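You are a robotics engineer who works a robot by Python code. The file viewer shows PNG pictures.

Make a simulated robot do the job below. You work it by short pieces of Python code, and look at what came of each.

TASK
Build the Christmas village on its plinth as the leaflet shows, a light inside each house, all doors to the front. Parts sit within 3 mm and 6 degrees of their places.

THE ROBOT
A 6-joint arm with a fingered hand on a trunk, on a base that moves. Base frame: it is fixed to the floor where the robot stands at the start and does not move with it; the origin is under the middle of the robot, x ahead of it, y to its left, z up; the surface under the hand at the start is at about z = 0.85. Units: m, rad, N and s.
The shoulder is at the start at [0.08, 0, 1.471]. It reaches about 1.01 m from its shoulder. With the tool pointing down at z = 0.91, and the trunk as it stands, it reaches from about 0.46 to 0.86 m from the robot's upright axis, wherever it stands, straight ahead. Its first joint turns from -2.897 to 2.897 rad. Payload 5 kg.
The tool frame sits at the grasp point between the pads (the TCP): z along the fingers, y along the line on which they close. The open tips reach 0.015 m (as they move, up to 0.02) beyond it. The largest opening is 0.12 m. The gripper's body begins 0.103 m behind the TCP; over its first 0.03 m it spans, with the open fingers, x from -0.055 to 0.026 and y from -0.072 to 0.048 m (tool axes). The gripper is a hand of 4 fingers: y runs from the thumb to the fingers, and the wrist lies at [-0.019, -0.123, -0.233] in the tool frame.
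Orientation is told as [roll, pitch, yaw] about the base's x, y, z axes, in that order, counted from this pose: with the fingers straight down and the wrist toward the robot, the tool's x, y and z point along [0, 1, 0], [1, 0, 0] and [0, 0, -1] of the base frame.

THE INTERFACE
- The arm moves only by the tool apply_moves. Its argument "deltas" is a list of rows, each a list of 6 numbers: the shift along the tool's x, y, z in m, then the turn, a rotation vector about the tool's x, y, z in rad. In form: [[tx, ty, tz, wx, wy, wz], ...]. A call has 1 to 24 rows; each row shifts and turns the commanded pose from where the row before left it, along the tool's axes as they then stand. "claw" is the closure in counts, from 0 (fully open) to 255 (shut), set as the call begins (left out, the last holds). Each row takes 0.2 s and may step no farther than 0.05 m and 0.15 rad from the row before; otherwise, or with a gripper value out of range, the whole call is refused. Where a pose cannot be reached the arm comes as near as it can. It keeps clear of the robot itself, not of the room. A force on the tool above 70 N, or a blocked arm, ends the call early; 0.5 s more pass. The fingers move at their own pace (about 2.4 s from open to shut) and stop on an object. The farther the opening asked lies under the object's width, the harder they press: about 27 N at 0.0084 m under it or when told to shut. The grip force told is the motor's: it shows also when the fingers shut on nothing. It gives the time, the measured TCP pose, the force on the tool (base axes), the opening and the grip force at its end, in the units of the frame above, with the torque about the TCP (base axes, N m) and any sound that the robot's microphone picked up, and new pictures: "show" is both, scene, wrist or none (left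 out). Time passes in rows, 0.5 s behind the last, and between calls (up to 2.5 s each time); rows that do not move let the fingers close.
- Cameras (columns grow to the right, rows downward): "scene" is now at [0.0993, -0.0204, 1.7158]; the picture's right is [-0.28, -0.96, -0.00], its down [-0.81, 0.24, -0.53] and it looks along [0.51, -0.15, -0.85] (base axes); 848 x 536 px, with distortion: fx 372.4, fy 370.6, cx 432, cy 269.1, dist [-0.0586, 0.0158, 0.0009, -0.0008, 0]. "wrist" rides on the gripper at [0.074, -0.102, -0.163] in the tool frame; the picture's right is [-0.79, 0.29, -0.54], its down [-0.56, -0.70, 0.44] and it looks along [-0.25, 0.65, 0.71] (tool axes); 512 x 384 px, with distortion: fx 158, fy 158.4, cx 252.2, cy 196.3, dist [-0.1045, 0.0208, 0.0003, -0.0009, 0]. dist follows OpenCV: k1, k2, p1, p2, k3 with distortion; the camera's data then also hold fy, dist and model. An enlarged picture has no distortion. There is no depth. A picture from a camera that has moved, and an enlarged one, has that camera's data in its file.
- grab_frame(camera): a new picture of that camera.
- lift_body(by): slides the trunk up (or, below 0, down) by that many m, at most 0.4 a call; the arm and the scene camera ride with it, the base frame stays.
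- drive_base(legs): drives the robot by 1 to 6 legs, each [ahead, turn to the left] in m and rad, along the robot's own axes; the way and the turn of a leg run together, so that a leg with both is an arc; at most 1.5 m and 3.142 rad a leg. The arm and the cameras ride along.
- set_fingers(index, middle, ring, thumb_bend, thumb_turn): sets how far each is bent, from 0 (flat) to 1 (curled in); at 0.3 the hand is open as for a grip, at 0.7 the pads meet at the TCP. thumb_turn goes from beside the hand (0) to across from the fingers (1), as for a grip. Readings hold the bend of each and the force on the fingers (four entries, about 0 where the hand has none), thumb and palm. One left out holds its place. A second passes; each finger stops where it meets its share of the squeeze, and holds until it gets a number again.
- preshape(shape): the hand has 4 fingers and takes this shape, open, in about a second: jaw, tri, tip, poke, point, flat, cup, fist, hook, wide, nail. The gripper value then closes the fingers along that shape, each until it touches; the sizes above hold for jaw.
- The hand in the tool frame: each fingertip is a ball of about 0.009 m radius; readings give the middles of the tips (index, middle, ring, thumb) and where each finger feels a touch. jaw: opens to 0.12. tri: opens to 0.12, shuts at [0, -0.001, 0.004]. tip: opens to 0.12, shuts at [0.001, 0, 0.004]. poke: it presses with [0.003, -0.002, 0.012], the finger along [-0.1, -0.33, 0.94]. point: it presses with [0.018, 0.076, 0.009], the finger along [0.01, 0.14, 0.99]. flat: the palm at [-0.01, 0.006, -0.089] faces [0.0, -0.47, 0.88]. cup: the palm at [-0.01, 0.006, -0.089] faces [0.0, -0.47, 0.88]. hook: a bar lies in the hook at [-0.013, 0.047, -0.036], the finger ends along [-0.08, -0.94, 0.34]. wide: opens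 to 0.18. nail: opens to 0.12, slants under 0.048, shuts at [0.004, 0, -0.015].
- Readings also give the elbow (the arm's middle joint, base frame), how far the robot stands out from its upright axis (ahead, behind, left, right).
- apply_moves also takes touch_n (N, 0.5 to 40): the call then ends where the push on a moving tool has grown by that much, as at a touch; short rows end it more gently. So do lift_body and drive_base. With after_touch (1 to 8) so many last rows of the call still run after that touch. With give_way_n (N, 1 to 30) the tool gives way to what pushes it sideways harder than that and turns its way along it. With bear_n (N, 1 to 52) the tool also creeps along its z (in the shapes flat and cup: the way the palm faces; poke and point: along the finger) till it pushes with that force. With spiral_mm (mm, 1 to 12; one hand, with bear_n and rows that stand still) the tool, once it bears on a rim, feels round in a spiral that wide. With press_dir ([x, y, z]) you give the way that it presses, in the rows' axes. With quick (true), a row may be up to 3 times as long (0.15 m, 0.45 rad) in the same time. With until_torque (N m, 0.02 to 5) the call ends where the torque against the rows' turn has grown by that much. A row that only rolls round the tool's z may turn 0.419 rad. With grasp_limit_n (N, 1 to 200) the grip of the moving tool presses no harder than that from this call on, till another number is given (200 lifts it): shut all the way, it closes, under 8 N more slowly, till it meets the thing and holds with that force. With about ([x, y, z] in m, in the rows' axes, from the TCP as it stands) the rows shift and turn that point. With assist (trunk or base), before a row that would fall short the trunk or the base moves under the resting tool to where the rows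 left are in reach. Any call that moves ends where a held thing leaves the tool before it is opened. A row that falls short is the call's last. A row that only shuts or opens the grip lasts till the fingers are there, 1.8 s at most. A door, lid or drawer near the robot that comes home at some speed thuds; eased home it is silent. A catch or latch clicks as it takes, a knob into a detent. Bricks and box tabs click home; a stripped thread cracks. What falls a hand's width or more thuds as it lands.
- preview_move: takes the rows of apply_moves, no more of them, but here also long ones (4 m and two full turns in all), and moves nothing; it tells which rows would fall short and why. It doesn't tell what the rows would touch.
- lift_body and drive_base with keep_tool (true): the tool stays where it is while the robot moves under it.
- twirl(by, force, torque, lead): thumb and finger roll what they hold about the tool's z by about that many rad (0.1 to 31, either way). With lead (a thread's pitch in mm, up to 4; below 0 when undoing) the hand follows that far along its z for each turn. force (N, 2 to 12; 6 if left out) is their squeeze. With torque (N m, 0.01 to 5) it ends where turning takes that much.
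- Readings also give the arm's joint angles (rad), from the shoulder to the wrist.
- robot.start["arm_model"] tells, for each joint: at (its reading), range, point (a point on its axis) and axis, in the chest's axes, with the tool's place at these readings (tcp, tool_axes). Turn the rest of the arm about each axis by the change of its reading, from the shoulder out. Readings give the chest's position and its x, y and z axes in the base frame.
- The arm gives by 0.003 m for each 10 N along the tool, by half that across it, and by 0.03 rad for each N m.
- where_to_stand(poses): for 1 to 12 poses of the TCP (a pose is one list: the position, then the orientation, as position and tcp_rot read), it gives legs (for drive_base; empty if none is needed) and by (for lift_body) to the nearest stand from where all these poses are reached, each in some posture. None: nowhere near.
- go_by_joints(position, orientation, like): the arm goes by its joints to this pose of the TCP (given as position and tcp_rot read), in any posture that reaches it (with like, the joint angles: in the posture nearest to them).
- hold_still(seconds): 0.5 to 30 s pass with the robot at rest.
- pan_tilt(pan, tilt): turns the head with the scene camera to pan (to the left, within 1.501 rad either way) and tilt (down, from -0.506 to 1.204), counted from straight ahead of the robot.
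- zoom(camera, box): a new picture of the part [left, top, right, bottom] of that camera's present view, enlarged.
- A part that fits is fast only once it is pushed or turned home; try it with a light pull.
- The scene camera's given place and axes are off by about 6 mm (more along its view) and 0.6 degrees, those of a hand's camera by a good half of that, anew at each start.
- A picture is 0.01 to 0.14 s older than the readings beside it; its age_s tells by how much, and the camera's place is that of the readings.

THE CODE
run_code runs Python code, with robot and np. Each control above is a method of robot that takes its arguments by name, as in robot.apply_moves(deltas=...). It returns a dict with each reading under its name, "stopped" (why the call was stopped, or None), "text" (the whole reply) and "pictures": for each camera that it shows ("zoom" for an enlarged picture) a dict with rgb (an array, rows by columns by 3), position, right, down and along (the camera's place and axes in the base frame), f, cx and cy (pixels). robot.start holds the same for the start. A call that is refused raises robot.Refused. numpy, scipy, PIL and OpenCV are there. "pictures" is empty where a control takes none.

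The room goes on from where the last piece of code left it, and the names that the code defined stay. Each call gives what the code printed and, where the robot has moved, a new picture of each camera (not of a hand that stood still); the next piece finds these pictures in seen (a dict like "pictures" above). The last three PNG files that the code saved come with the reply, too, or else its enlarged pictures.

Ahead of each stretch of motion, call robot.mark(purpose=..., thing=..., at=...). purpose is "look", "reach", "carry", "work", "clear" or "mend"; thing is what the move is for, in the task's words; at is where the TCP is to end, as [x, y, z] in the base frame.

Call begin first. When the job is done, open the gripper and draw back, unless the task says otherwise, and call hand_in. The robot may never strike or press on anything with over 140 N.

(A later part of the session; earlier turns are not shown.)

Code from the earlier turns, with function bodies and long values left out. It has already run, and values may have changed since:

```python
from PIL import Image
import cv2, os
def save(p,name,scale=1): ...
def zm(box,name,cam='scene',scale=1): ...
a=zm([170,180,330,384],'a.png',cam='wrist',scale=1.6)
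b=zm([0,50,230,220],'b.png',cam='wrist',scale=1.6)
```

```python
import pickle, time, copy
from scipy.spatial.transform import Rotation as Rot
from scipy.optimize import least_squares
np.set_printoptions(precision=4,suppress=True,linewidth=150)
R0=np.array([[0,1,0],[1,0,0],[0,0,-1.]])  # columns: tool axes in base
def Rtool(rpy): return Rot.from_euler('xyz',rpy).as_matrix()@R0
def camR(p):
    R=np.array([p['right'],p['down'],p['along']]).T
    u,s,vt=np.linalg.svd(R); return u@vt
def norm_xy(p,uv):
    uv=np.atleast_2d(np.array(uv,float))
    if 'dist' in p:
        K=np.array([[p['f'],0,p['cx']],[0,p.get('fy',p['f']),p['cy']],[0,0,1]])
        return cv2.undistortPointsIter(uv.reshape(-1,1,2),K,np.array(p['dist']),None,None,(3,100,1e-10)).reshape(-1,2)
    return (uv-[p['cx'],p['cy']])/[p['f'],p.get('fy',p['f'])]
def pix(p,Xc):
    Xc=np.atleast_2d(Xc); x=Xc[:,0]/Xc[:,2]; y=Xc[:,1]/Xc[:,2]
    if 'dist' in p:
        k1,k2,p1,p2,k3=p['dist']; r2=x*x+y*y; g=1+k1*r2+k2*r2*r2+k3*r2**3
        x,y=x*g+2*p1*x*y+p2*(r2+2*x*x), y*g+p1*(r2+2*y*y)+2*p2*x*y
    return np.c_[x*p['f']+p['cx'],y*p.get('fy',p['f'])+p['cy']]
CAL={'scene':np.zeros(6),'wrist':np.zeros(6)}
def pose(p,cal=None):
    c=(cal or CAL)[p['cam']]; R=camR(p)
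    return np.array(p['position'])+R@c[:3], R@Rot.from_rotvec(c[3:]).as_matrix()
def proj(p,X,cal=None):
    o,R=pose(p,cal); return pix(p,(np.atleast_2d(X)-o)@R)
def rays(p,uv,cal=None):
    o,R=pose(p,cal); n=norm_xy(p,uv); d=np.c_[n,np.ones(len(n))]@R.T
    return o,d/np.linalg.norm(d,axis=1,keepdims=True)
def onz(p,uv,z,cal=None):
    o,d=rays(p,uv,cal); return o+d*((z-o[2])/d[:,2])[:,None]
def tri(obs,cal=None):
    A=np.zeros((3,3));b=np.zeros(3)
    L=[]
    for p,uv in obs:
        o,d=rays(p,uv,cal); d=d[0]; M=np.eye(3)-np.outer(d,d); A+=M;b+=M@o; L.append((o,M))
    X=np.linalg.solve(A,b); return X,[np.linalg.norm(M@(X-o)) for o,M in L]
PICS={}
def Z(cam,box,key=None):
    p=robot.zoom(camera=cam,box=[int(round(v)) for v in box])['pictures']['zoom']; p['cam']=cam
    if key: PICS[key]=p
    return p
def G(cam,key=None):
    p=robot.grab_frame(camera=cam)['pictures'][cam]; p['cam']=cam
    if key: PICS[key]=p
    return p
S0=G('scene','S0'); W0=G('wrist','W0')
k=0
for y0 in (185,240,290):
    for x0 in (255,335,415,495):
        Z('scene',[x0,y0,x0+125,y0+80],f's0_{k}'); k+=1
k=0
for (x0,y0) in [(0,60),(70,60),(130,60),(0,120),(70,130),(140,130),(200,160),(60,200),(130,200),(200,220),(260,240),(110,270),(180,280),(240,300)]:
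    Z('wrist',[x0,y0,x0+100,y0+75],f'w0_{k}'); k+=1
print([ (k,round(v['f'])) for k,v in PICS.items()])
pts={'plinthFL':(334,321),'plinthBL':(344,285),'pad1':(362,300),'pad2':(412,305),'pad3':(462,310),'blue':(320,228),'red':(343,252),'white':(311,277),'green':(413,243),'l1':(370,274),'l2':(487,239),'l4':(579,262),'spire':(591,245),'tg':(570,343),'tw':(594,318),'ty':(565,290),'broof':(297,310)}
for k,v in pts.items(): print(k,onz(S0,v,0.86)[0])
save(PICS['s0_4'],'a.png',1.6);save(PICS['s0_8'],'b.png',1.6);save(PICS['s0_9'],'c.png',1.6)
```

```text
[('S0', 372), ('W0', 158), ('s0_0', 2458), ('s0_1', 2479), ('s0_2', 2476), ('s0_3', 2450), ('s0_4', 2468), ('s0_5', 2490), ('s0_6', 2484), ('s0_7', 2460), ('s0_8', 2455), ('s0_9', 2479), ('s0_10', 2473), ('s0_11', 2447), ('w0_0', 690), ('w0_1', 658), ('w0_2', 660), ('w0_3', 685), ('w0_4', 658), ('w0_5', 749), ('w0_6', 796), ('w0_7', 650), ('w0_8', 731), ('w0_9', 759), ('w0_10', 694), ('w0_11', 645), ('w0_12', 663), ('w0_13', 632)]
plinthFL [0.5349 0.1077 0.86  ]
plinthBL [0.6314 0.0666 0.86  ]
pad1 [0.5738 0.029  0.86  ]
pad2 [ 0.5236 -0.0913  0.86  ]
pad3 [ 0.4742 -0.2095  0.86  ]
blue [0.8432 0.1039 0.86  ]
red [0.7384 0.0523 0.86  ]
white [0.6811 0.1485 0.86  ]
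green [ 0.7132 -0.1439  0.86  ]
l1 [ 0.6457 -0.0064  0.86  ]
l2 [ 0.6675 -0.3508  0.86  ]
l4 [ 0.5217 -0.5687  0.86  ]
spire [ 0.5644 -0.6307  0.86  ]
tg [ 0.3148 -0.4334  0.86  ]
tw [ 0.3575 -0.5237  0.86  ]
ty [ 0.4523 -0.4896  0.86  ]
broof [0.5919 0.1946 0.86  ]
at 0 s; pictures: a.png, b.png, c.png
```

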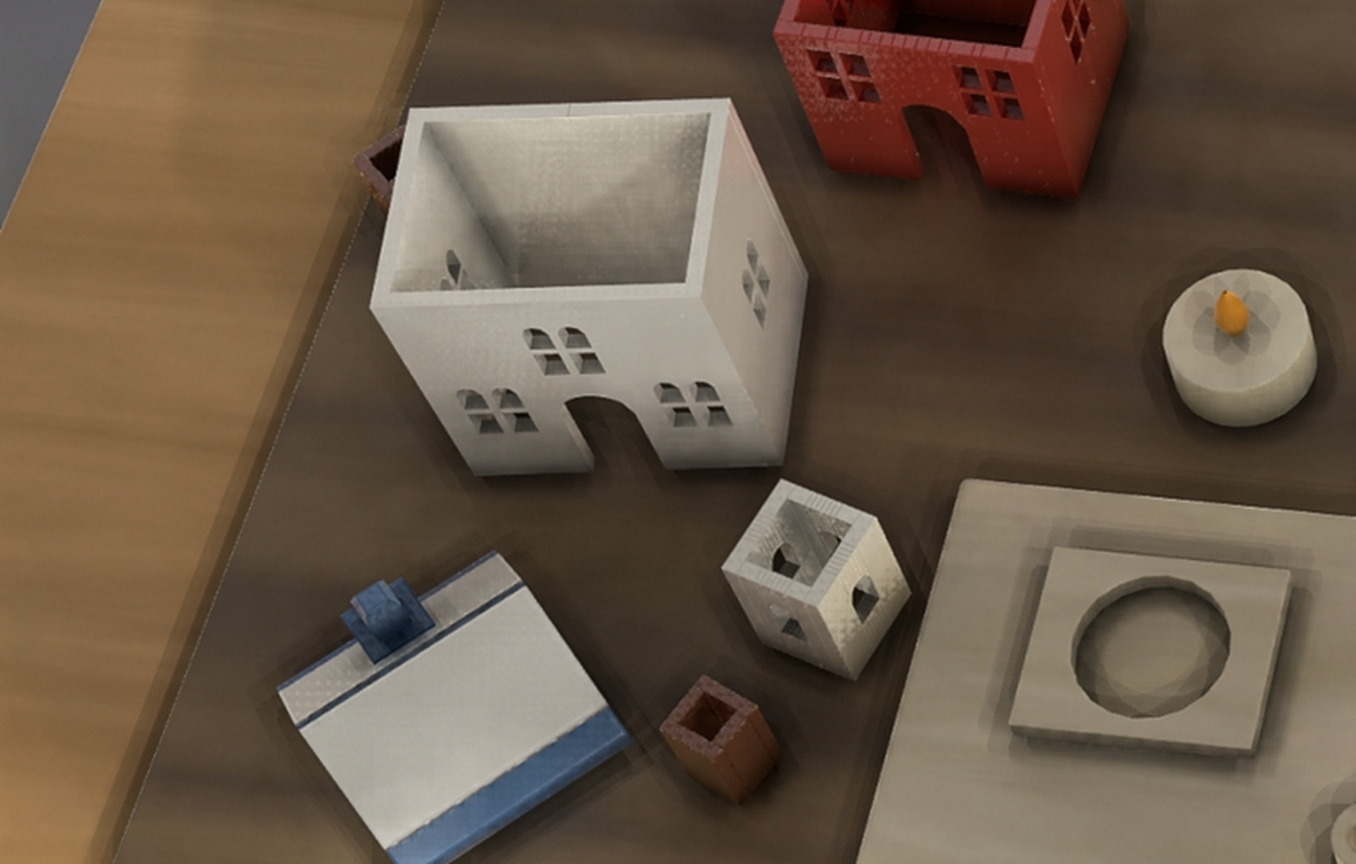

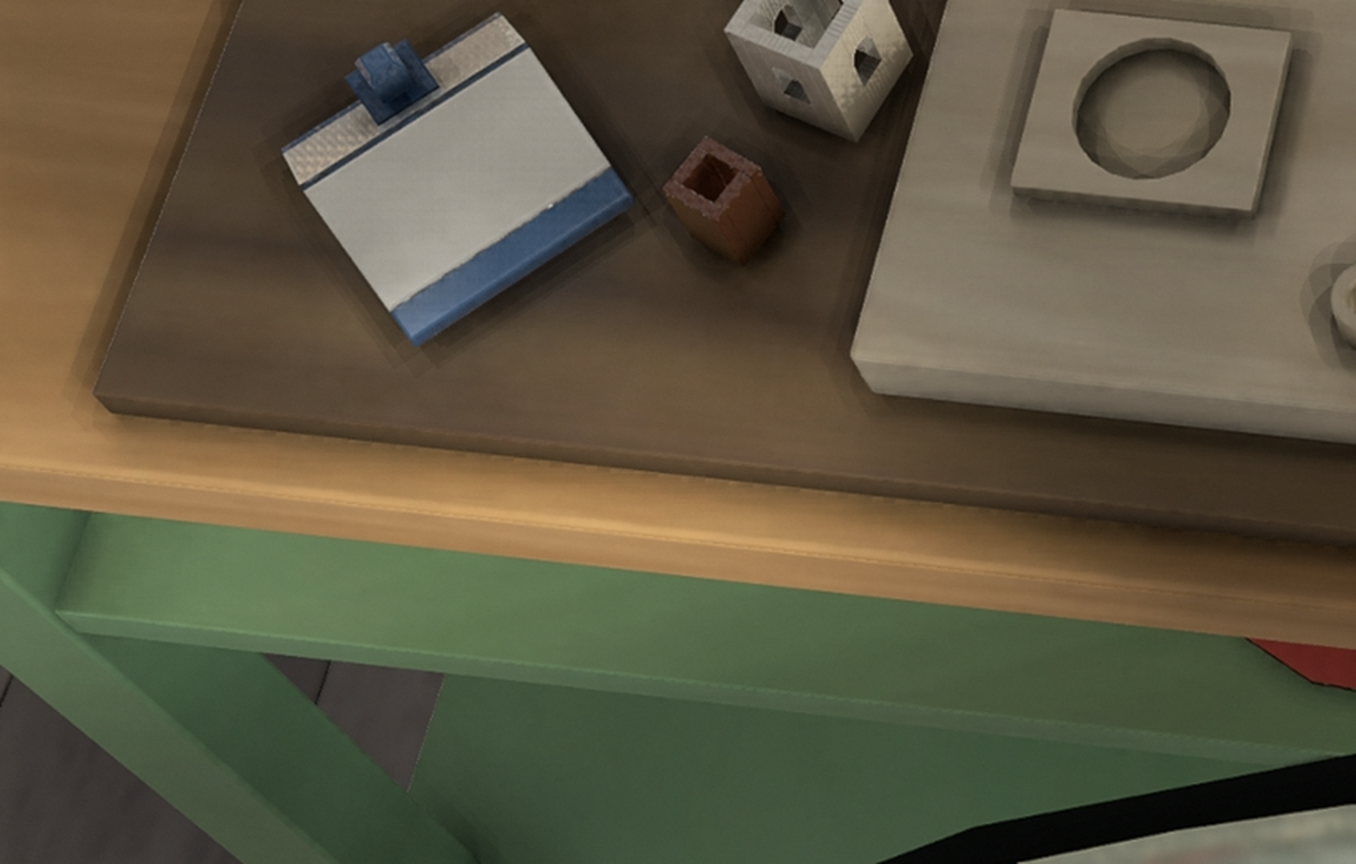

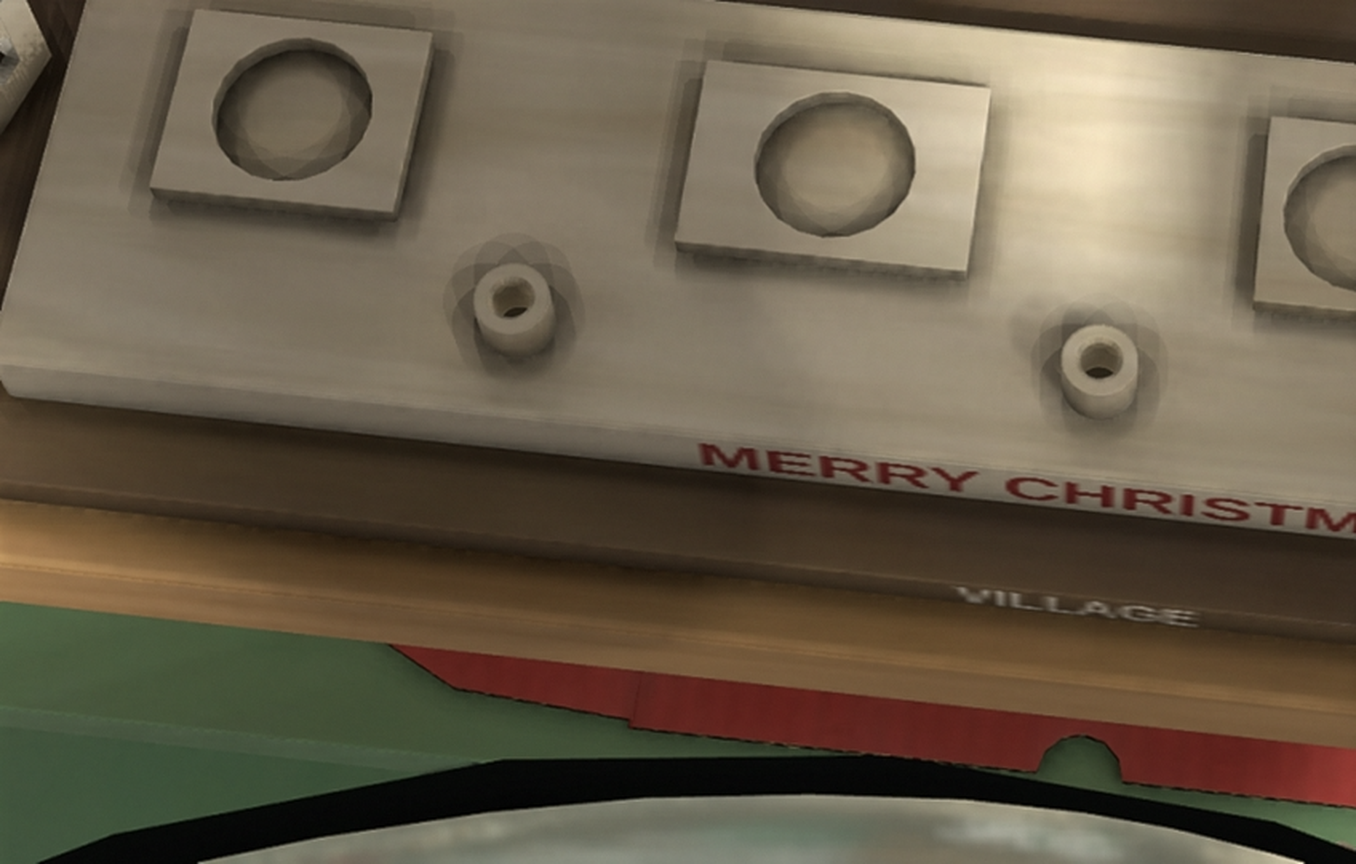

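```python
save(PICS['w0_3'],'a.png',2);save(PICS['w0_7'],'b.png',2);save(PICS['w0_11'],'c.png',2)
```

```text
at 0 s; pictures: a.png, b.png, c.png
```

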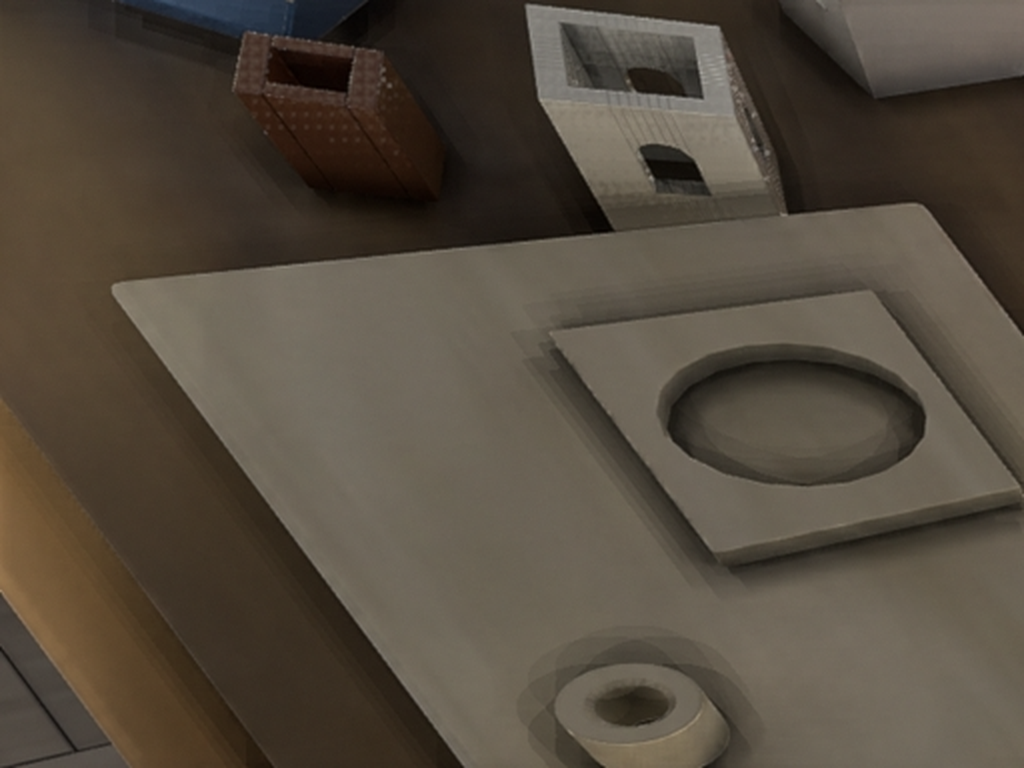

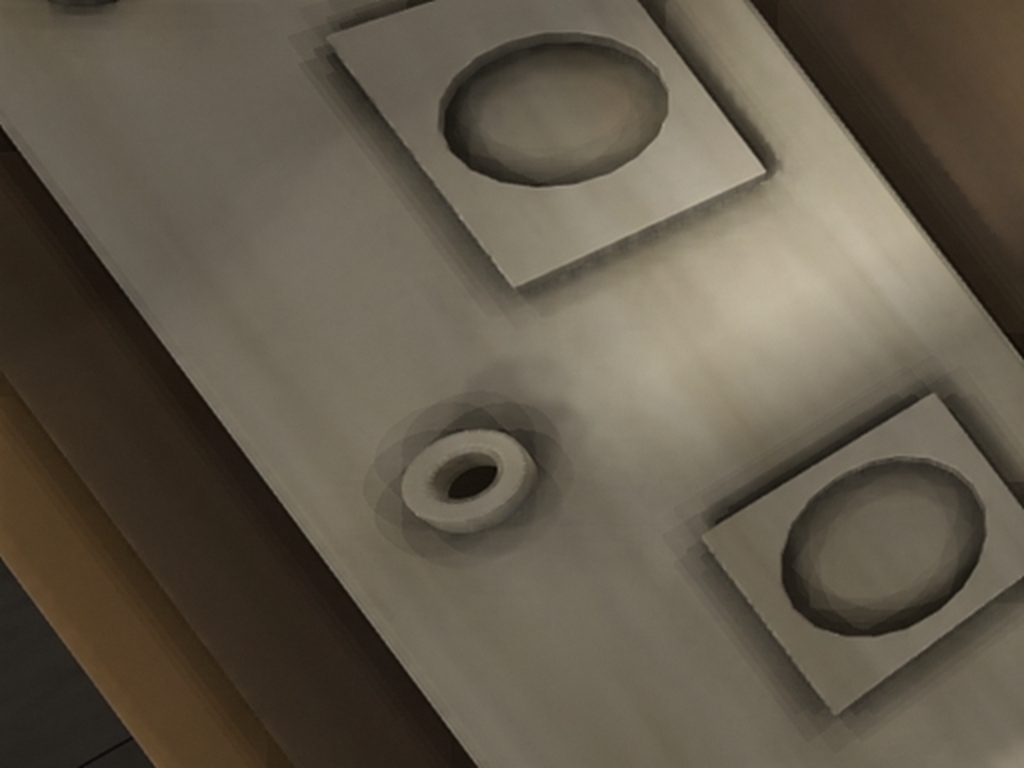

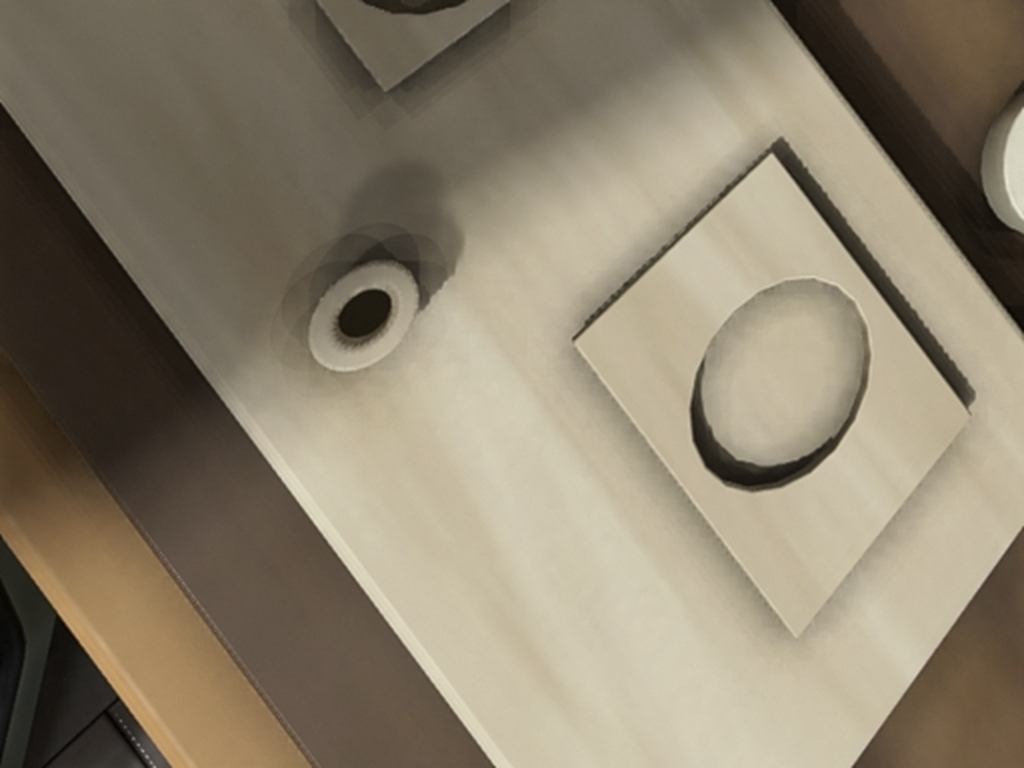

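```python
save(PICS['s0_0'],'a.png',1.6);save(PICS['s0_5'],'b.png',1.6);save(PICS['s0_6'],'c.png',1.6)
```

```text
at 0 s; pictures: a.png, b.png, c.png
```

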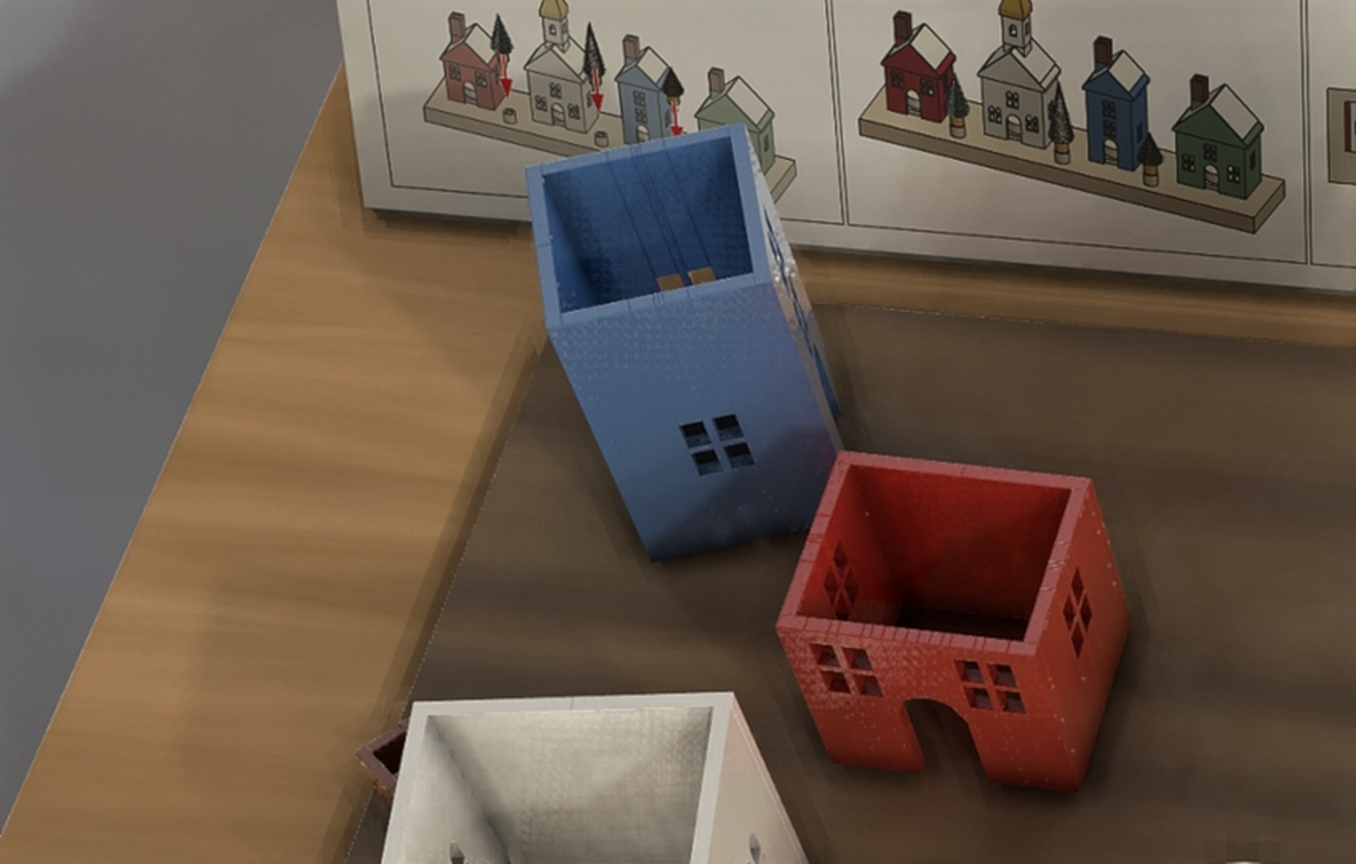

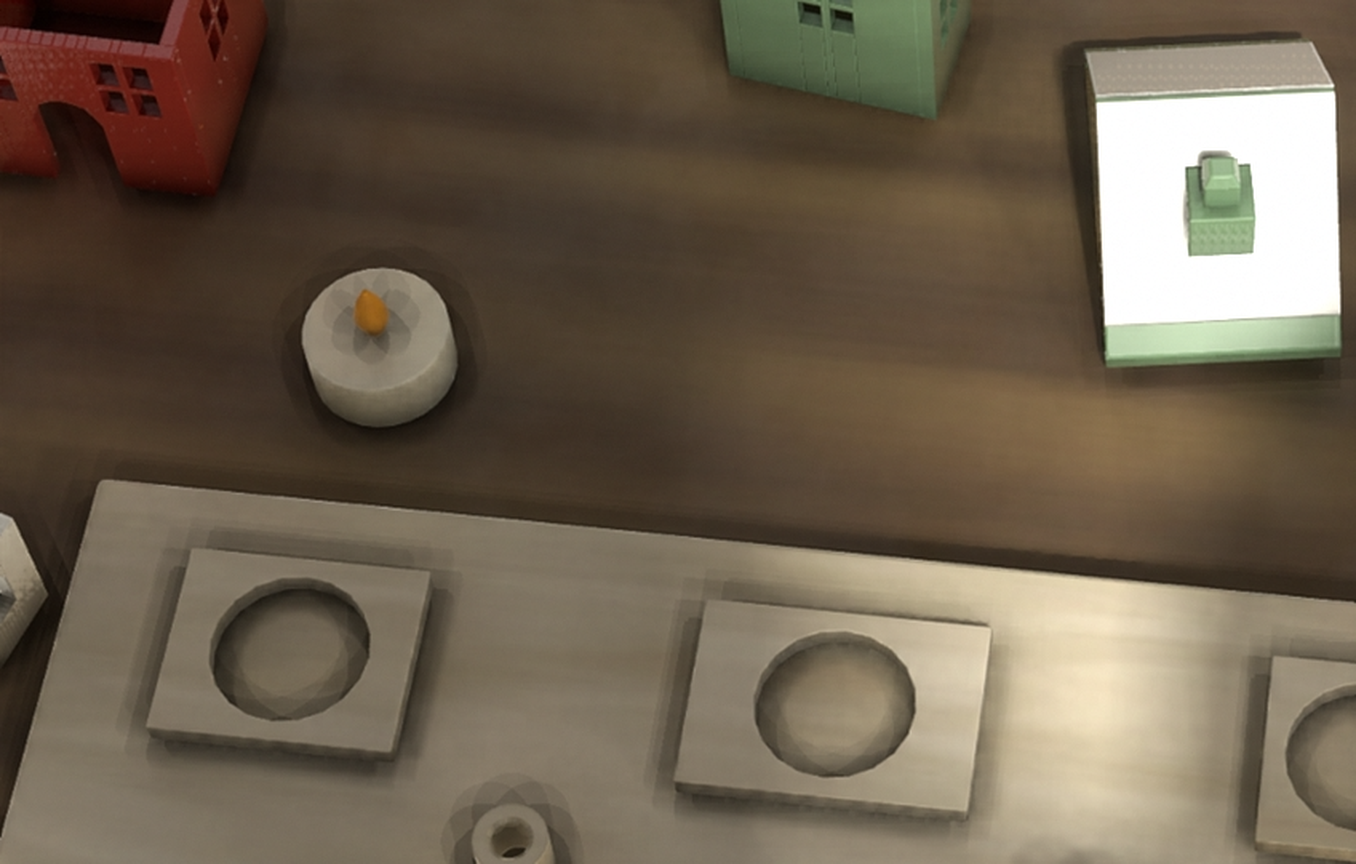

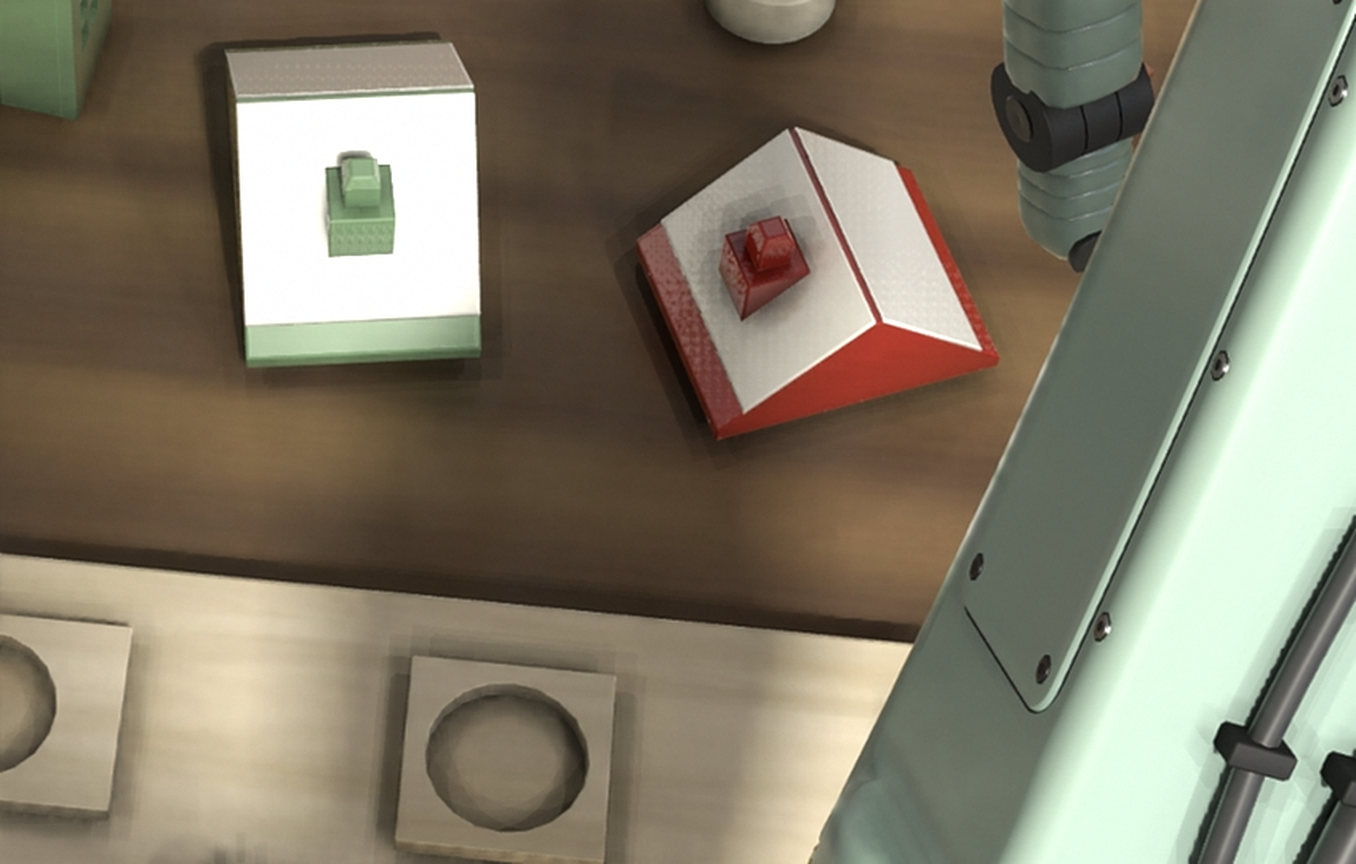

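```python
OBS={}
def ob(key,s,**pts):
    for n,(u,v) in pts.items(): OBS.setdefault(n,{})[key]=((u+.5)/s-.5,(v+.5)/s-.5)
ob('s0_4',1.6,p1BL=(1054,547),p1BR=(1291,570),p1FR=(1252,749),p1FL=(1009,725),wBL=(410,108),wBR=(730,98),wFR=(703,296),wFL=(370,306),wbFL=(476,475),wbFR=(782,465),wbBR=(808,275),
   tA=(783,479),tB=(876,517),tC=(819,606),tD=(722,568),tbC=(853,679),tbB=(912,593),cA=(705,676),cB=(759,707),cC=(714,754),cD=(660,728),cbC=(739,801),cbB=(780,756))
ob('w0_3',2,p1FL=(549,332),p1BL=(872,290),p1FR=(716,554),p1BR=(1021,490),tD=(526,4),tA=(720,26),tB=(735,113),tC=(539,98),cD=(245,33),cA=(384,51),cB=(378,110),cC=(234,91),so1=(630,703),wbFR=(875,97),cbB=(438,198),cbC=(310,187))
ob('w0_7',2,p2FL=(327,37),p2FR=(514,288),p2BR=(767,173),p3FL=(701,538),p3BL=(934,393),p3FR=(834,715),so2=(468,481))
ob('w0_11',2,p3FR=(386,91),p4FL=(573,342),p4BL=(772,152),p4BR=(971,414),p4FR=(796,638),so3=(364,315))
ob('s0_9',1.6,p1BL=(196,9),p1BR=(433,32),p1FR=(395,212),p1FL=(150,187),p2BL=(707,60),p2BR=(990,87),p2FR=(966,272),p2FL=(676,241),p3BL=(1272,116),p3FL=(1255,302),so1=(513,297),so2=(1099,358))
ob('s0_6',1.6,p3BL=(413,656),p3BR=(616,676),p3FL=(396,842))
for n,o in OBS.items():
    if len({PICS[k]['cam'] for k in o})>1:
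        X,e=tri([(PICS[k],uv) for k,uv in o.items()]); print(n,X,np.round(np.array(e)*1000,1))
AM=robot.start['arm_model']
JI=[0,1,3,4,5,6]
AX=np.array(AM['axis'])[JI]; AX/=np.linalg.norm(AX,axis=1,keepdims=True); PT=np.array(AM['point'])[JI]; Q0=np.array(AM['at'])[JI]; QR=np.array(AM['range'])[JI]
T0=np.eye(4); T0[:3,:3]=np.array(AM['tool_axes']).T; T0[:3,3]=AM['tcp']
def fk(q,chest=(0,0,1.471),links=False):
    T=np.eye(4); T[:3,3]=chest; L=[]
    for i in range(6):
        L.append(T[:3,:3]@PT[i]+T[:3,3])
        R=Rot.from_rotvec(AX[i]*(q[i]-Q0[i])).as_matrix(); A=np.eye(4);A[:3,:3]=R;A[:3,3]=PT[i]-R@PT[i]; T=T@A
    return (T@T0,np.array(L)) if links else T@T0
def ik(p,R,q0=None,chest=(0,0,1.471)):
    q0=Q0 if q0 is None else q0
    def f(q):
        T=fk(q,chest); return np.r_[T[:3,3]-p,0.3*Rot.from_matrix(T[:3,:3]@R.T).as_rotvec()]
    r=least_squares(f,np.clip(q0,QR[:,0]+1e-3,QR[:,1]-1e-3),bounds=(QR[:,0],QR[:,1])); return r.x,np.linalg.norm(r.fun)
for nm,p in dict(pad1=(0.56,0.03,0.9),pad4=(0.42,-0.32,0.9),pad2hi=(0.52,-0.09,1.08),blue=(0.84,0.1,0.94),green=(0.71,-0.14,0.92),spire=(0.56,-0.63,0.87),tg=(0.315,-0.433,0.9),broof=(0.59,0.19,0.87)).items():
    s=''
    for yaw in range(-150,151,15):
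        q,e=ik(np.array(p),Rtool([0,0,np.radians(yaw)]))
        if e<1e-3: s+=f' {yaw}'
    print(nm,s)
```

```text
p1BL [0.5888 0.0466 0.8941] [0.9 1.9 1. ]
p1BR [ 0.5663 -0.0059  0.8948] [0.8 1.6 0.8]
p1FR [0.5237 0.0122 0.8942] [1.2 2.4 1.3]
p1FL [0.5459 0.0648 0.8936] [1.2 2.3 1.1]
wbFR [0.6475 0.1098 0.8663] [1.2 1.2]
tA [0.6194 0.1044 0.9042] [1.4 1.4]
tB [0.603  0.0848 0.9046] [1.5 1.5]
tC [0.5831 0.1011 0.9043] [1.4 1.4]
tD [0.5999 0.1214 0.9035] [1.4 1.4]
cA [0.5803 0.1312 0.8913] [1.8 1.8]
cB [0.5692 0.1203 0.8908] [1.9 1.9]
cC [0.5585 0.1315 0.8919] [1.1 1.1]
cD [0.5696 0.1429 0.8908] [1.5 1.5]
cbC [0.5589 0.1322 0.8661] [1.1 1.1]
cbB [0.5695 0.1217 0.8651] [2.1 2.1]
so1 [ 0.4918 -0.0092  0.9033] [2.1 2.1]
p2FL [ 0.4989 -0.0476  0.895 ] [2.1 2.1]
p2FR [ 0.4731 -0.1084  0.8949] [2.4 2.4]
p2BR [ 0.5152 -0.1267  0.8974] [1.7 1.7]
p3FL [ 0.4473 -0.1691  0.8936] [3.7 1.8 1.9]
p3BL [ 0.4893 -0.1868  0.897 ] [3.5 1.7 1.9]
so2 [ 0.4409 -0.1303  0.9019] [1.9 1.9]
pad1  -90 -75 -60 -45 -30 -15 0 15 30 45 60 75 90 105
pad4  -135 -120 -105 -90 -75 -60 -45 -30 -15 0 15 30 45 60
pad2hi  -60 -45 -30 -15 0 15 30
blue  -45 -30 -15 0 15 30 45
green  -120 -105 -90 -75 -60 -45 -30 -15 0 15 30 45 60 75
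spire 
tg  -150 -135 -120 -105 -90 -75 -60 -45 -30 -15 0 15 30 45
broof  -135 -120 -105 -90 -75 -60 -45 -30 -15 0 15 30 45 60 75 90 105 120 135 150
at 0 s; pictures: none, as the robot has not moved
```

```python
LIB=r'''
from scipy.ndimage import map_coordinates, gaussian_filter
P={}      # parameter values
PRI={}    # priors name:(mean,sigma)
def par(n,v,s=None):
    P[n]=float(v)
    if s is not None: PRI[n]=(float(v),s)
def Rz(a): c,s=np.cos(a),np.sin(a); return np.array([[c,-s,0],[s,c,0],[0,0,1.]])
class E:
    def __init__(s): s.p=[];s.t=[];s.n1=[];s.n2=[];s.m=[];s.tag=[]
    def seg(s,a,b,n1=(0,0,1),n2=None,n=8,mode=0,tag='',lo=.12,hi=.88):
        a=np.array(a,float);b=np.array(b,float);f=np.linspace(lo,hi,n)[:,None]
        s.p.append(a+(b-a)*f); s.t.append(np.tile((b-a)/(np.linalg.norm(b-a)+1e-12),(n,1)))
        s.n1.append(np.tile(n1,(n,1))); s.n2.append(np.tile(n1 if n2 is None else n2,(n,1))); s.m+= [mode]*n; s.tag+=[tag]*n
    def circ(s,c,r,n=24,side=False,tag=''):
        a=np.arange(n)*2*np.pi/n; u=np.c_[np.cos(a),np.sin(a),0*a]
        s.p.append(np.array(c)+r*u); s.t.append(np.c_[-np.sin(a),np.cos(a),0*a])
        N=u if side else np.tile([0,0,1.],(n,1)); s.n1.append(N); s.n2.append(N); s.m+=[0]*n; s.tag+=[tag]*n
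    def rect(s,c,dx,dy,z,top=True,n=8,tag=''):
        C=[(dx/2,dy/2),(-dx/2,dy/2),(-dx/2,-dy/2),(dx/2,-dy/2)]; N=[(0,1,0),(-1,0,0),(0,-1,0),(1,0,0)]
        for i in range(4):
            a=C[i];b=C[(i+1)%4]; s.seg((c[0]+a[0],c[1]+a[1],z),(c[0]+b[0],c[1]+b[1],z),(0,0,1) if top else N[i],n=n,tag=tag)
    def verts(s,c,dx,dy,z0,z1,n=8,tag='v'):
        C=[(dx/2,dy/2),(-dx/2,dy/2),(-dx/2,-dy/2),(dx/2,-dy/2)]; N=[(0,1,0),(-1,0,0),(0,-1,0),(1,0,0)]
        for i in range(4): s.seg((c[0]+C[i][0],c[1]+C[i][1],z0),(c[0]+C[i][0],c[1]+C[i][1],z1),N[i],N[i-1],n=n,tag=tag)
    def out(s,R,t):
        c=np.concatenate; return dict(p=c(s.p)@R.T+t,t=c(s.t)@R.T,n1=c(s.n1)@R.T,n2=c(s.n2)@R.T,m=np.array(s.m),tag=np.array(s.tag))
SHAPE={}   # shape name -> function(P)->E
INST={}    # instance name -> shape name ; pose params inst.x .y .z .yaw .rx .ry
def ipose(i,Q=None):
    Q=Q or P
    z=Q[i+'.z'] if i+'.z' in Q else Q['zb']+Q.get(INST[i]+'.dz',0)
    R=Rot.from_rotvec([Q.get(i+'.rx',0),Q.get(i+'.ry',0),0]).as_matrix()@Rz(Q.get(i+'.yaw',0))
    return R,np.array([Q[i+'.x'],Q[i+'.y'],z])
def inst(i,shape,x,y,yaw=0,z=None,tilt=False):
    INST[i]=shape; par(i+'.x',x);par(i+'.y',y);par(i+'.yaw',yaw)
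    if z is not None: par(i+'.z',z)
    if tilt: par(i+'.rx',0,0.1);par(i+'.ry',0,0.1)
def model(i,Q=None):
    Q=Q or P; return SHAPE[INST[i]](Q).out(*ipose(i,Q))
C6=['tx','ty','tz','rx','ry','rz']
def pose(p,Q=None):
    Q=Q or P
    c=np.array([Q[p['cam']+'.'+k] for k in C6])
    st=p.get('st')
    if st is not None and f"{p['cam']}@{st}.tx" in Q: c=c+np.array([Q[f"{p['cam']}@{st}.{k}"] for k in C6])
    if '_R' not in p: p['_R']=camR(p)
    R=p['_R']
    return np.array(p['position'])+R@c[:3], R@Rot.from_rotvec(c[3:]).as_matrix()
def gimg(p):
    if '_g' not in p: p['_g']=gaussian_filter(np.sqrt(p['rgb'].astype(np.float32)/255)*255,(0.7,0.7,0))
    return p['_g']
def match(i,key,rng=5,tags=None,notags=None,mask=None,thr=1.5,sig=None):
    p=PICS[key]; M=model(i); o,R=pose(p); v=o-M['p']; v/=np.linalg.norm(v,axis=1,keepdims=True)
    f1=(M['n1']*v).sum(1); f2=(M['n2']*v).sum(1)
    vis=np.where(M['m']==0,(f1>0.08)|(f2>0.08),f1*f2<0)&(((M['p']-o)@R)[:,2]>0.03)
    if tags: vis&=np.isin(M['tag'],tags)
    if notags: vis&=~np.isin(M['tag'],notags)
    uv=proj(p,M['p']); t=proj(p,M['p']+1e-4*M['t'])-uv; t/=np.linalg.norm(t,axis=1,keepdims=True)+1e-12; n=np.c_[-t[:,1],t[:,0]]
    H,W=p['rgb'].shape[:2]; vis&=(uv[:,0]>rng+3)&(uv[:,0]<W-rng-4)&(uv[:,1]>rng+3)&(uv[:,1]<H-rng-4)
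    if mask is not None: vis&=mask(uv,M['p'])
    idx=np.where(vis)[0]
    if not len(idx): return None
    s=np.arange(-rng-1,rng+1.01,.25); g=gimg(p); a=np.arange(-2,2.1,1)
    pts=uv[idx,None,None,:]+s[None,:,None,None]*n[idx,None,None,:]+a[None,None,:,None]*t[idx,None,None,:]
    prof=np.stack([map_coordinates(g[...,c],[pts[...,1],pts[...,0]],order=1,mode='nearest').mean(2) for c in range(3)],-1)
    gr=np.linalg.norm(prof[:,4:]-prof[:,:-4],axis=-1)/np.sqrt(3); ss=s[2:-2]
    pk=np.zeros_like(gr,bool); pk[:,1:-1]=(gr[:,1:-1]>=gr[:,2:])&(gr[:,1:-1]>gr[:,:-2])
    sc=np.where(pk&(gr>thr),gr**.7*np.exp(-.5*(ss/(sig or rng*.6))**2),0); j=sc.argmax(1); ok=sc.max(1)>0
    r=np.arange(len(idx)); j=np.clip(j,1,len(ss)-2); y0,y1,y2=gr[r,j-1],gr[r,j],gr[r,j+1]
    d=ss[j]+.25*np.clip(.5*(y0-y2)/(y0-2*y1+y2-1e-9),-1,1)
    if not ok.any(): return None
    return dict(i=i,key=key,idx=idx[ok],uv=(uv[idx]+d[:,None]*n[idx])[ok],n=n[idx][ok])
MEAS={}
def resid(ms,Q,extra=None):
    cache={}; out=[]
    for m in ms:
        if m['i'] not in cache: cache[m['i']]=model(m['i'],Q)['p']
        out.append(((proj(PICS[m['key']],cache[m['i']][m['idx']],Q)-m['uv'])*m['n']).sum(1))
    return out
def solve(ms,free,extra=None,s0=0.6,iters=6,wt=0.5):
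    free=list(free); x=np.array([P[k] for k in free]); pr=[(j,)+PRI[k] for j,k in enumerate(free) if k in PRI]
    def F(x):
        Q=dict(P); Q.update(zip(free,x)); r=np.concatenate(resid(ms,Q)) if ms else np.zeros(0)
        e=np.array(extra(Q)) if extra else np.zeros(0)
        return r,np.r_[e,[(x[j]-m)/s for j,m,s in pr]]
    for it in range(iters):
        r,e=F(x); 
        if it%3==0:
            J=np.zeros((len(r)+len(e),len(x)))
            for j in range(len(x)):
                y=x.copy(); y[j]+=1e-6; r2,e2=F(y); J[:,j]=(np.r_[r2,e2]-np.r_[r,e])/1e-6
        sc=max(s0,1.2*np.median(abs(r))) if len(r) else 1
        w=np.r_[wt/sc/np.sqrt(1+(r/(1.5*sc))**2),np.ones(len(e))]
        A=J*w[:,None]; H=A.T@A+np.eye(len(x))*1e-2
        x=x-np.linalg.solve(H,A.T@(np.r_[r,e]*w))
    P.update(zip(free,map(float,x))); r,e=F(x)
    return dict(zip(free,np.sqrt(np.diag(np.linalg.inv(H))))),(np.median(abs(r)) if len(r) else 0)
def fit(i,keys,free,rngs=(8,4,2.5),extra=None,quiet=False,**kw):
    free=[(i+k if k.startswith('.') else k) for k in free]
    for rng in rngs:
        ms=[m for m in (match(i,k,rng,**kw) for k in keys) if m]
        sd,med=solve(ms,free,extra)
    for m in ms: MEAS[(i,m['key'])]=m
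    if not quiet: print(i,'n',sum(len(m['idx']) for m in ms),'med %.2f'%med,' '.join(f"{k.replace(i,'')}={P[k]:.4f}({sd[k]*1000:.1f})" for k in free))
def over(key,insts=(),s=1.6,crop=None,pts=None):
    p=PICS[key]; im=cv2.resize(p['rgb'],None,fx=s,fy=s,interpolation=cv2.INTER_CUBIC)
    f=lambda uv:tuple(int(round(((c+.5)*s-.5)*8)) for c in uv)
    for i in insts:
        M=model(i); o,R=pose(p); v=o-M['p']; vis=(((M['n1']*v).sum(1)>0)|((M['n2']*v).sum(1)>0))&(((M['p']-o)@R)[:,2]>0.03)
        for a in proj(p,M['p'][vis]):
            if abs(a).max()<5000: cv2.circle(im,f(a),9,(255,0,255),-1,cv2.LINE_AA,3)
    if pts is not None:
        for a in proj(p,pts):
            if abs(a).max()<5000: cv2.circle(im,f(a),16,(0,255,255),-1,cv2.LINE_AA,3)
    if crop: im=im[crop[1]:crop[3],crop[0]:crop[2]]
    return im
def sheet(ims,name='a.png',cols=2):
    h=max(i.shape[0] for i in ims);w=max(i.shape[1] for i in ims); rows=(len(ims)+cols-1)//cols
    S=np.zeros((h*rows,w*min(cols,len(ims)),3),np.uint8)
    for k,i in enumerate(ims): S[k//cols*h:k//cols*h+i.shape[0],k%cols*w:k%cols*w+i.shape[1]]=i
    Image.fromarray(S).save(name)
def U(uv,s): return (np.array(uv,float)+.5)/s-.5
'''
exec(LIB)
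for cam,(st,sr) in dict(scene=(0.004,0.007),wrist=(0.0022,0.004)).items():
    for k in C6: par(cam+'.'+k,0,st if k[0]=='t' else sr)
PRI['scene.tz']=(0,0.007)
for k in PICS: PICS[k]['st']=0
CAMP=[c+'.'+k for c in ('scene','wrist') for k in C6]
# point bundle first
names=[n for n,o in OBS.items() if len({PICS[k]['cam'] for k in o})>1]
for n in names:
    X,e=tri([(PICS[k],uv) for k,uv in OBS[n].items()])
    for a,v in zip('xyz',X): par('pt.'+n+a,v)
def ex(Q):
    r=[]
    for n in names:
        X=np.array([Q['pt.'+n+a] for a in 'xyz'])
        for k,uv in OBS[n].items(): r+=list((proj(PICS[k],X,Q)[0]-uv)/1.0)
    zs=np.array([Q['pt.'+n+'z'] for n in names if n[0]=='p']); r+=list((zs-zs.mean())/0.0002)
    return r
sd,_=solve([],CAMP+['pt.'+n+a for n in names for a in 'xyz'],ex)
print({k:(round(P[k],4),round(sd[k],4)) for k in CAMP}); print(np.std(ex(P)))
for n in names: print(n,np.array([P['pt.'+n+a] for a in 'xyz']))
```

```text
{'scene.tx': (-0.001, np.float64(0.0033)), 'scene.ty': (-0.0001, np.float64(0.0032)), 'scene.tz': (0.0005, np.float64(0.0069)), 'scene.rx': (-0.0004, np.float64(0.0039)), 'scene.ry': (-0.0046, np.float64(0.0041)), 'scene.rz': (0.003, np.float64(0.0033)), 'wrist.tx': (0.0002, np.float64(0.0021)), 'wrist.ty': (0.0002, np.float64(0.0021)), 'wrist.tz': (-0.0, np.float64(0.0022)), 'wrist.rx': (0.0001, np.float64(0.0034)), 'wrist.ry': (0.0005, np.float64(0.0037)), 'wrist.rz': (-0.0008, np.float64(0.0035))}
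0.5012968508336293
p1BL [0.5939 0.0522 0.8869]
p1BR [ 0.5715 -0.0008  0.8869]
p1FR [0.5279 0.0174 0.8869]
p1FL [0.5502 0.0705 0.8869]
wbFR [0.6533 0.1164 0.8584]
tA [0.6244 0.1106 0.8973]
tB [0.6078 0.0908 0.8975]
tC [0.5874 0.1071 0.8978]
tD [0.6045 0.1277 0.8971]
cA [0.5845 0.1375 0.8848]
cB [0.5732 0.1265 0.8842]
cC [0.5622 0.1377 0.8858]
cD [0.5735 0.1492 0.8847]
cbC [0.5627 0.1385 0.8595]
cbB [0.5736 0.128  0.858 ]
so1 [ 0.4948 -0.0046  0.8963]
p2FL [ 0.5024 -0.0433  0.8869]
p2FR [ 0.476  -0.1051  0.8869]
p2BR [ 0.5198 -0.1235  0.8869]
p3FL [ 0.4501 -0.1662  0.8869]
p3BL [ 0.4938 -0.1844  0.8869]
so2 [ 0.443  -0.1275  0.8953]
at 0 s; pictures: none, as the robot has not moved
```

```python
def proj(p,X,Q=None):
    o,R=pose(p,Q); return pix(p,(np.atleast_2d(X)-o)@R)
def rays(p,uv,Q=None):
    o,R=pose(p,Q); n=norm_xy(p,uv); d=np.c_[n,np.ones(len(n))]@R.T
    return o,d/np.linalg.norm(d,axis=1,keepdims=True)
pt=lambda n:np.array([P['pt.'+n+a] for a in 'xyz'])
par('zb',0.859)
c1=(pt('p1BL')+pt('p1FR'))/2
yaw=-0.397
inst('pl','plinth',c1[0],c1[1],yaw,z=0.8869)
Rp=Rz(yaw)
loc=lambda X:(X-np.r_[c1[:2],0.8869])@Rp
for n in ['p1BL','p1FR','p2FL','p2BR','p3FL','p3BL','so1','so2']: print(n,loc(pt(n)))
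L={}
for n,z in [('p3FR',.8869),('p4FL',.8869),('p4BR',.8869),('so3',.896)]:
    k,uv=list(OBS[n].items())[-1]; L[n]=loc(onz(PICS[k],uv,z)[0]); print(n,L[n])
for n in ['p2FL','p2BR','p3BL','so1','so2']: L[n]=loc(pt(n))
par('s2',(L['p2FL'][1]+L['p2BR'][1])/2);par('s3',(L['p3BL'][1]+L['p3FR'][1])/2);par('s4',(L['p4FL'][1]+L['p4BR'][1])/2);par('s1',0)
par('w1',.0575);par('w2',.0672);par('w3',L['p3BL'][1]-L['p3FR'][1]);par('w4',L['p4FL'][1]-L['p4BR'][1]);par('pd',.0473);par('hr',.0193)
for j in (1,2,3): par(f'k{j}',L[f'so{j}'][1])
par('kx',L['so1'][0]);par('kz',.009);par('kr',.009)
def plinth(Q):
    e=E()
    for j in (1,2,3,4):
        e.rect((0,Q[f's{j}']),Q['pd'],Q[f'w{j}'],0,tag=f'pad{j}'); e.circ((0,Q[f's{j}'],0),Q['hr'],tag=f'hole{j}')
    for j in (1,2,3): e.circ((Q['kx'],Q[f'k{j}'],Q['kz']),Q['kr'],n=16,tag=f'so{j}')
    return e
SHAPE['plinth']=plinth
PLD=['s2','s3','s4','w1','w2','w3','w4','pd','hr','k1','k2','k3','kx','kz','kr']
K0=['s0_4','s0_5','s0_6','s0_9','s0_10','w0_3','w0_4','w0_7','w0_8','w0_11']
fit('pl',K0,['.x','.y','.z','.yaw']+PLD+CAMP,rngs=(3,2,1.5))
sheet([over('s0_9',['pl'])],'a.png'); sheet([over('w0_7',['pl'],1.5),over('w0_11',['pl'],1.5),over('w0_3',['pl'],1.5),over('w0_8',['pl'],1.5)],'b.png')
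```

```text
p1BL [ 0.0237  0.0288 -0.    ]
p1FR [-0.0237 -0.0288  0.    ]
p2FL [-0.0238 -0.0947  0.    ]
p2BR [ 0.0233 -0.1619  0.    ]
p3FL [-0.0245 -0.2282 -0.    ]
p3BL [ 0.0229 -0.2281  0.    ]
so1 [-0.0457 -0.0619  0.0094]
so2 [-0.046  -0.1952  0.0084]
p3FR [-0.0241 -0.2746  0.    ]
p4FL [-0.0244 -0.3406  0.    ]
p4BR [ 0.0228 -0.4178  0.    ]
so3 [-0.0461 -0.3073  0.0091]
pl n 970 med 0.17 .x=0.5607(3.3) .y=0.0349(3.6) .z=0.8874(5.5) .yaw=-0.3981(3.4) s2=-0.1282(1.6) s3=-0.2514(3.1) s4=-0.3794(4.7) w1=0.0575(0.7) w2=0.0676(0.8) w3=0.0474(0.6) w4=0.0774(1.0) pd=0.0474(0.6) hr=0.0186(0.2) k1=-0.0614(0.8) k2=-0.1948(2.4) k3=-0.3078(3.8) kx=-0.0454(0.6) kz=0.0080(0.3) kr=0.0085(0.1) scene.tx=-0.0035(2.7) scene.ty=-0.0008(2.8) scene.tz=0.0017(6.8) scene.rx=-0.0011(2.9) scene.ry=-0.0022(3.0) scene.rz=0.0015(3.0) wrist.tx=0.0006(2.0) wrist.ty=0.0009(2.0) wrist.tz=-0.0001(2.2) wrist.rx=0.0020(2.8) wrist.ry=0.0003(3.0) wrist.rz=-0.0007(2.7)
at 0 s; pictures: a.png, b.png
```

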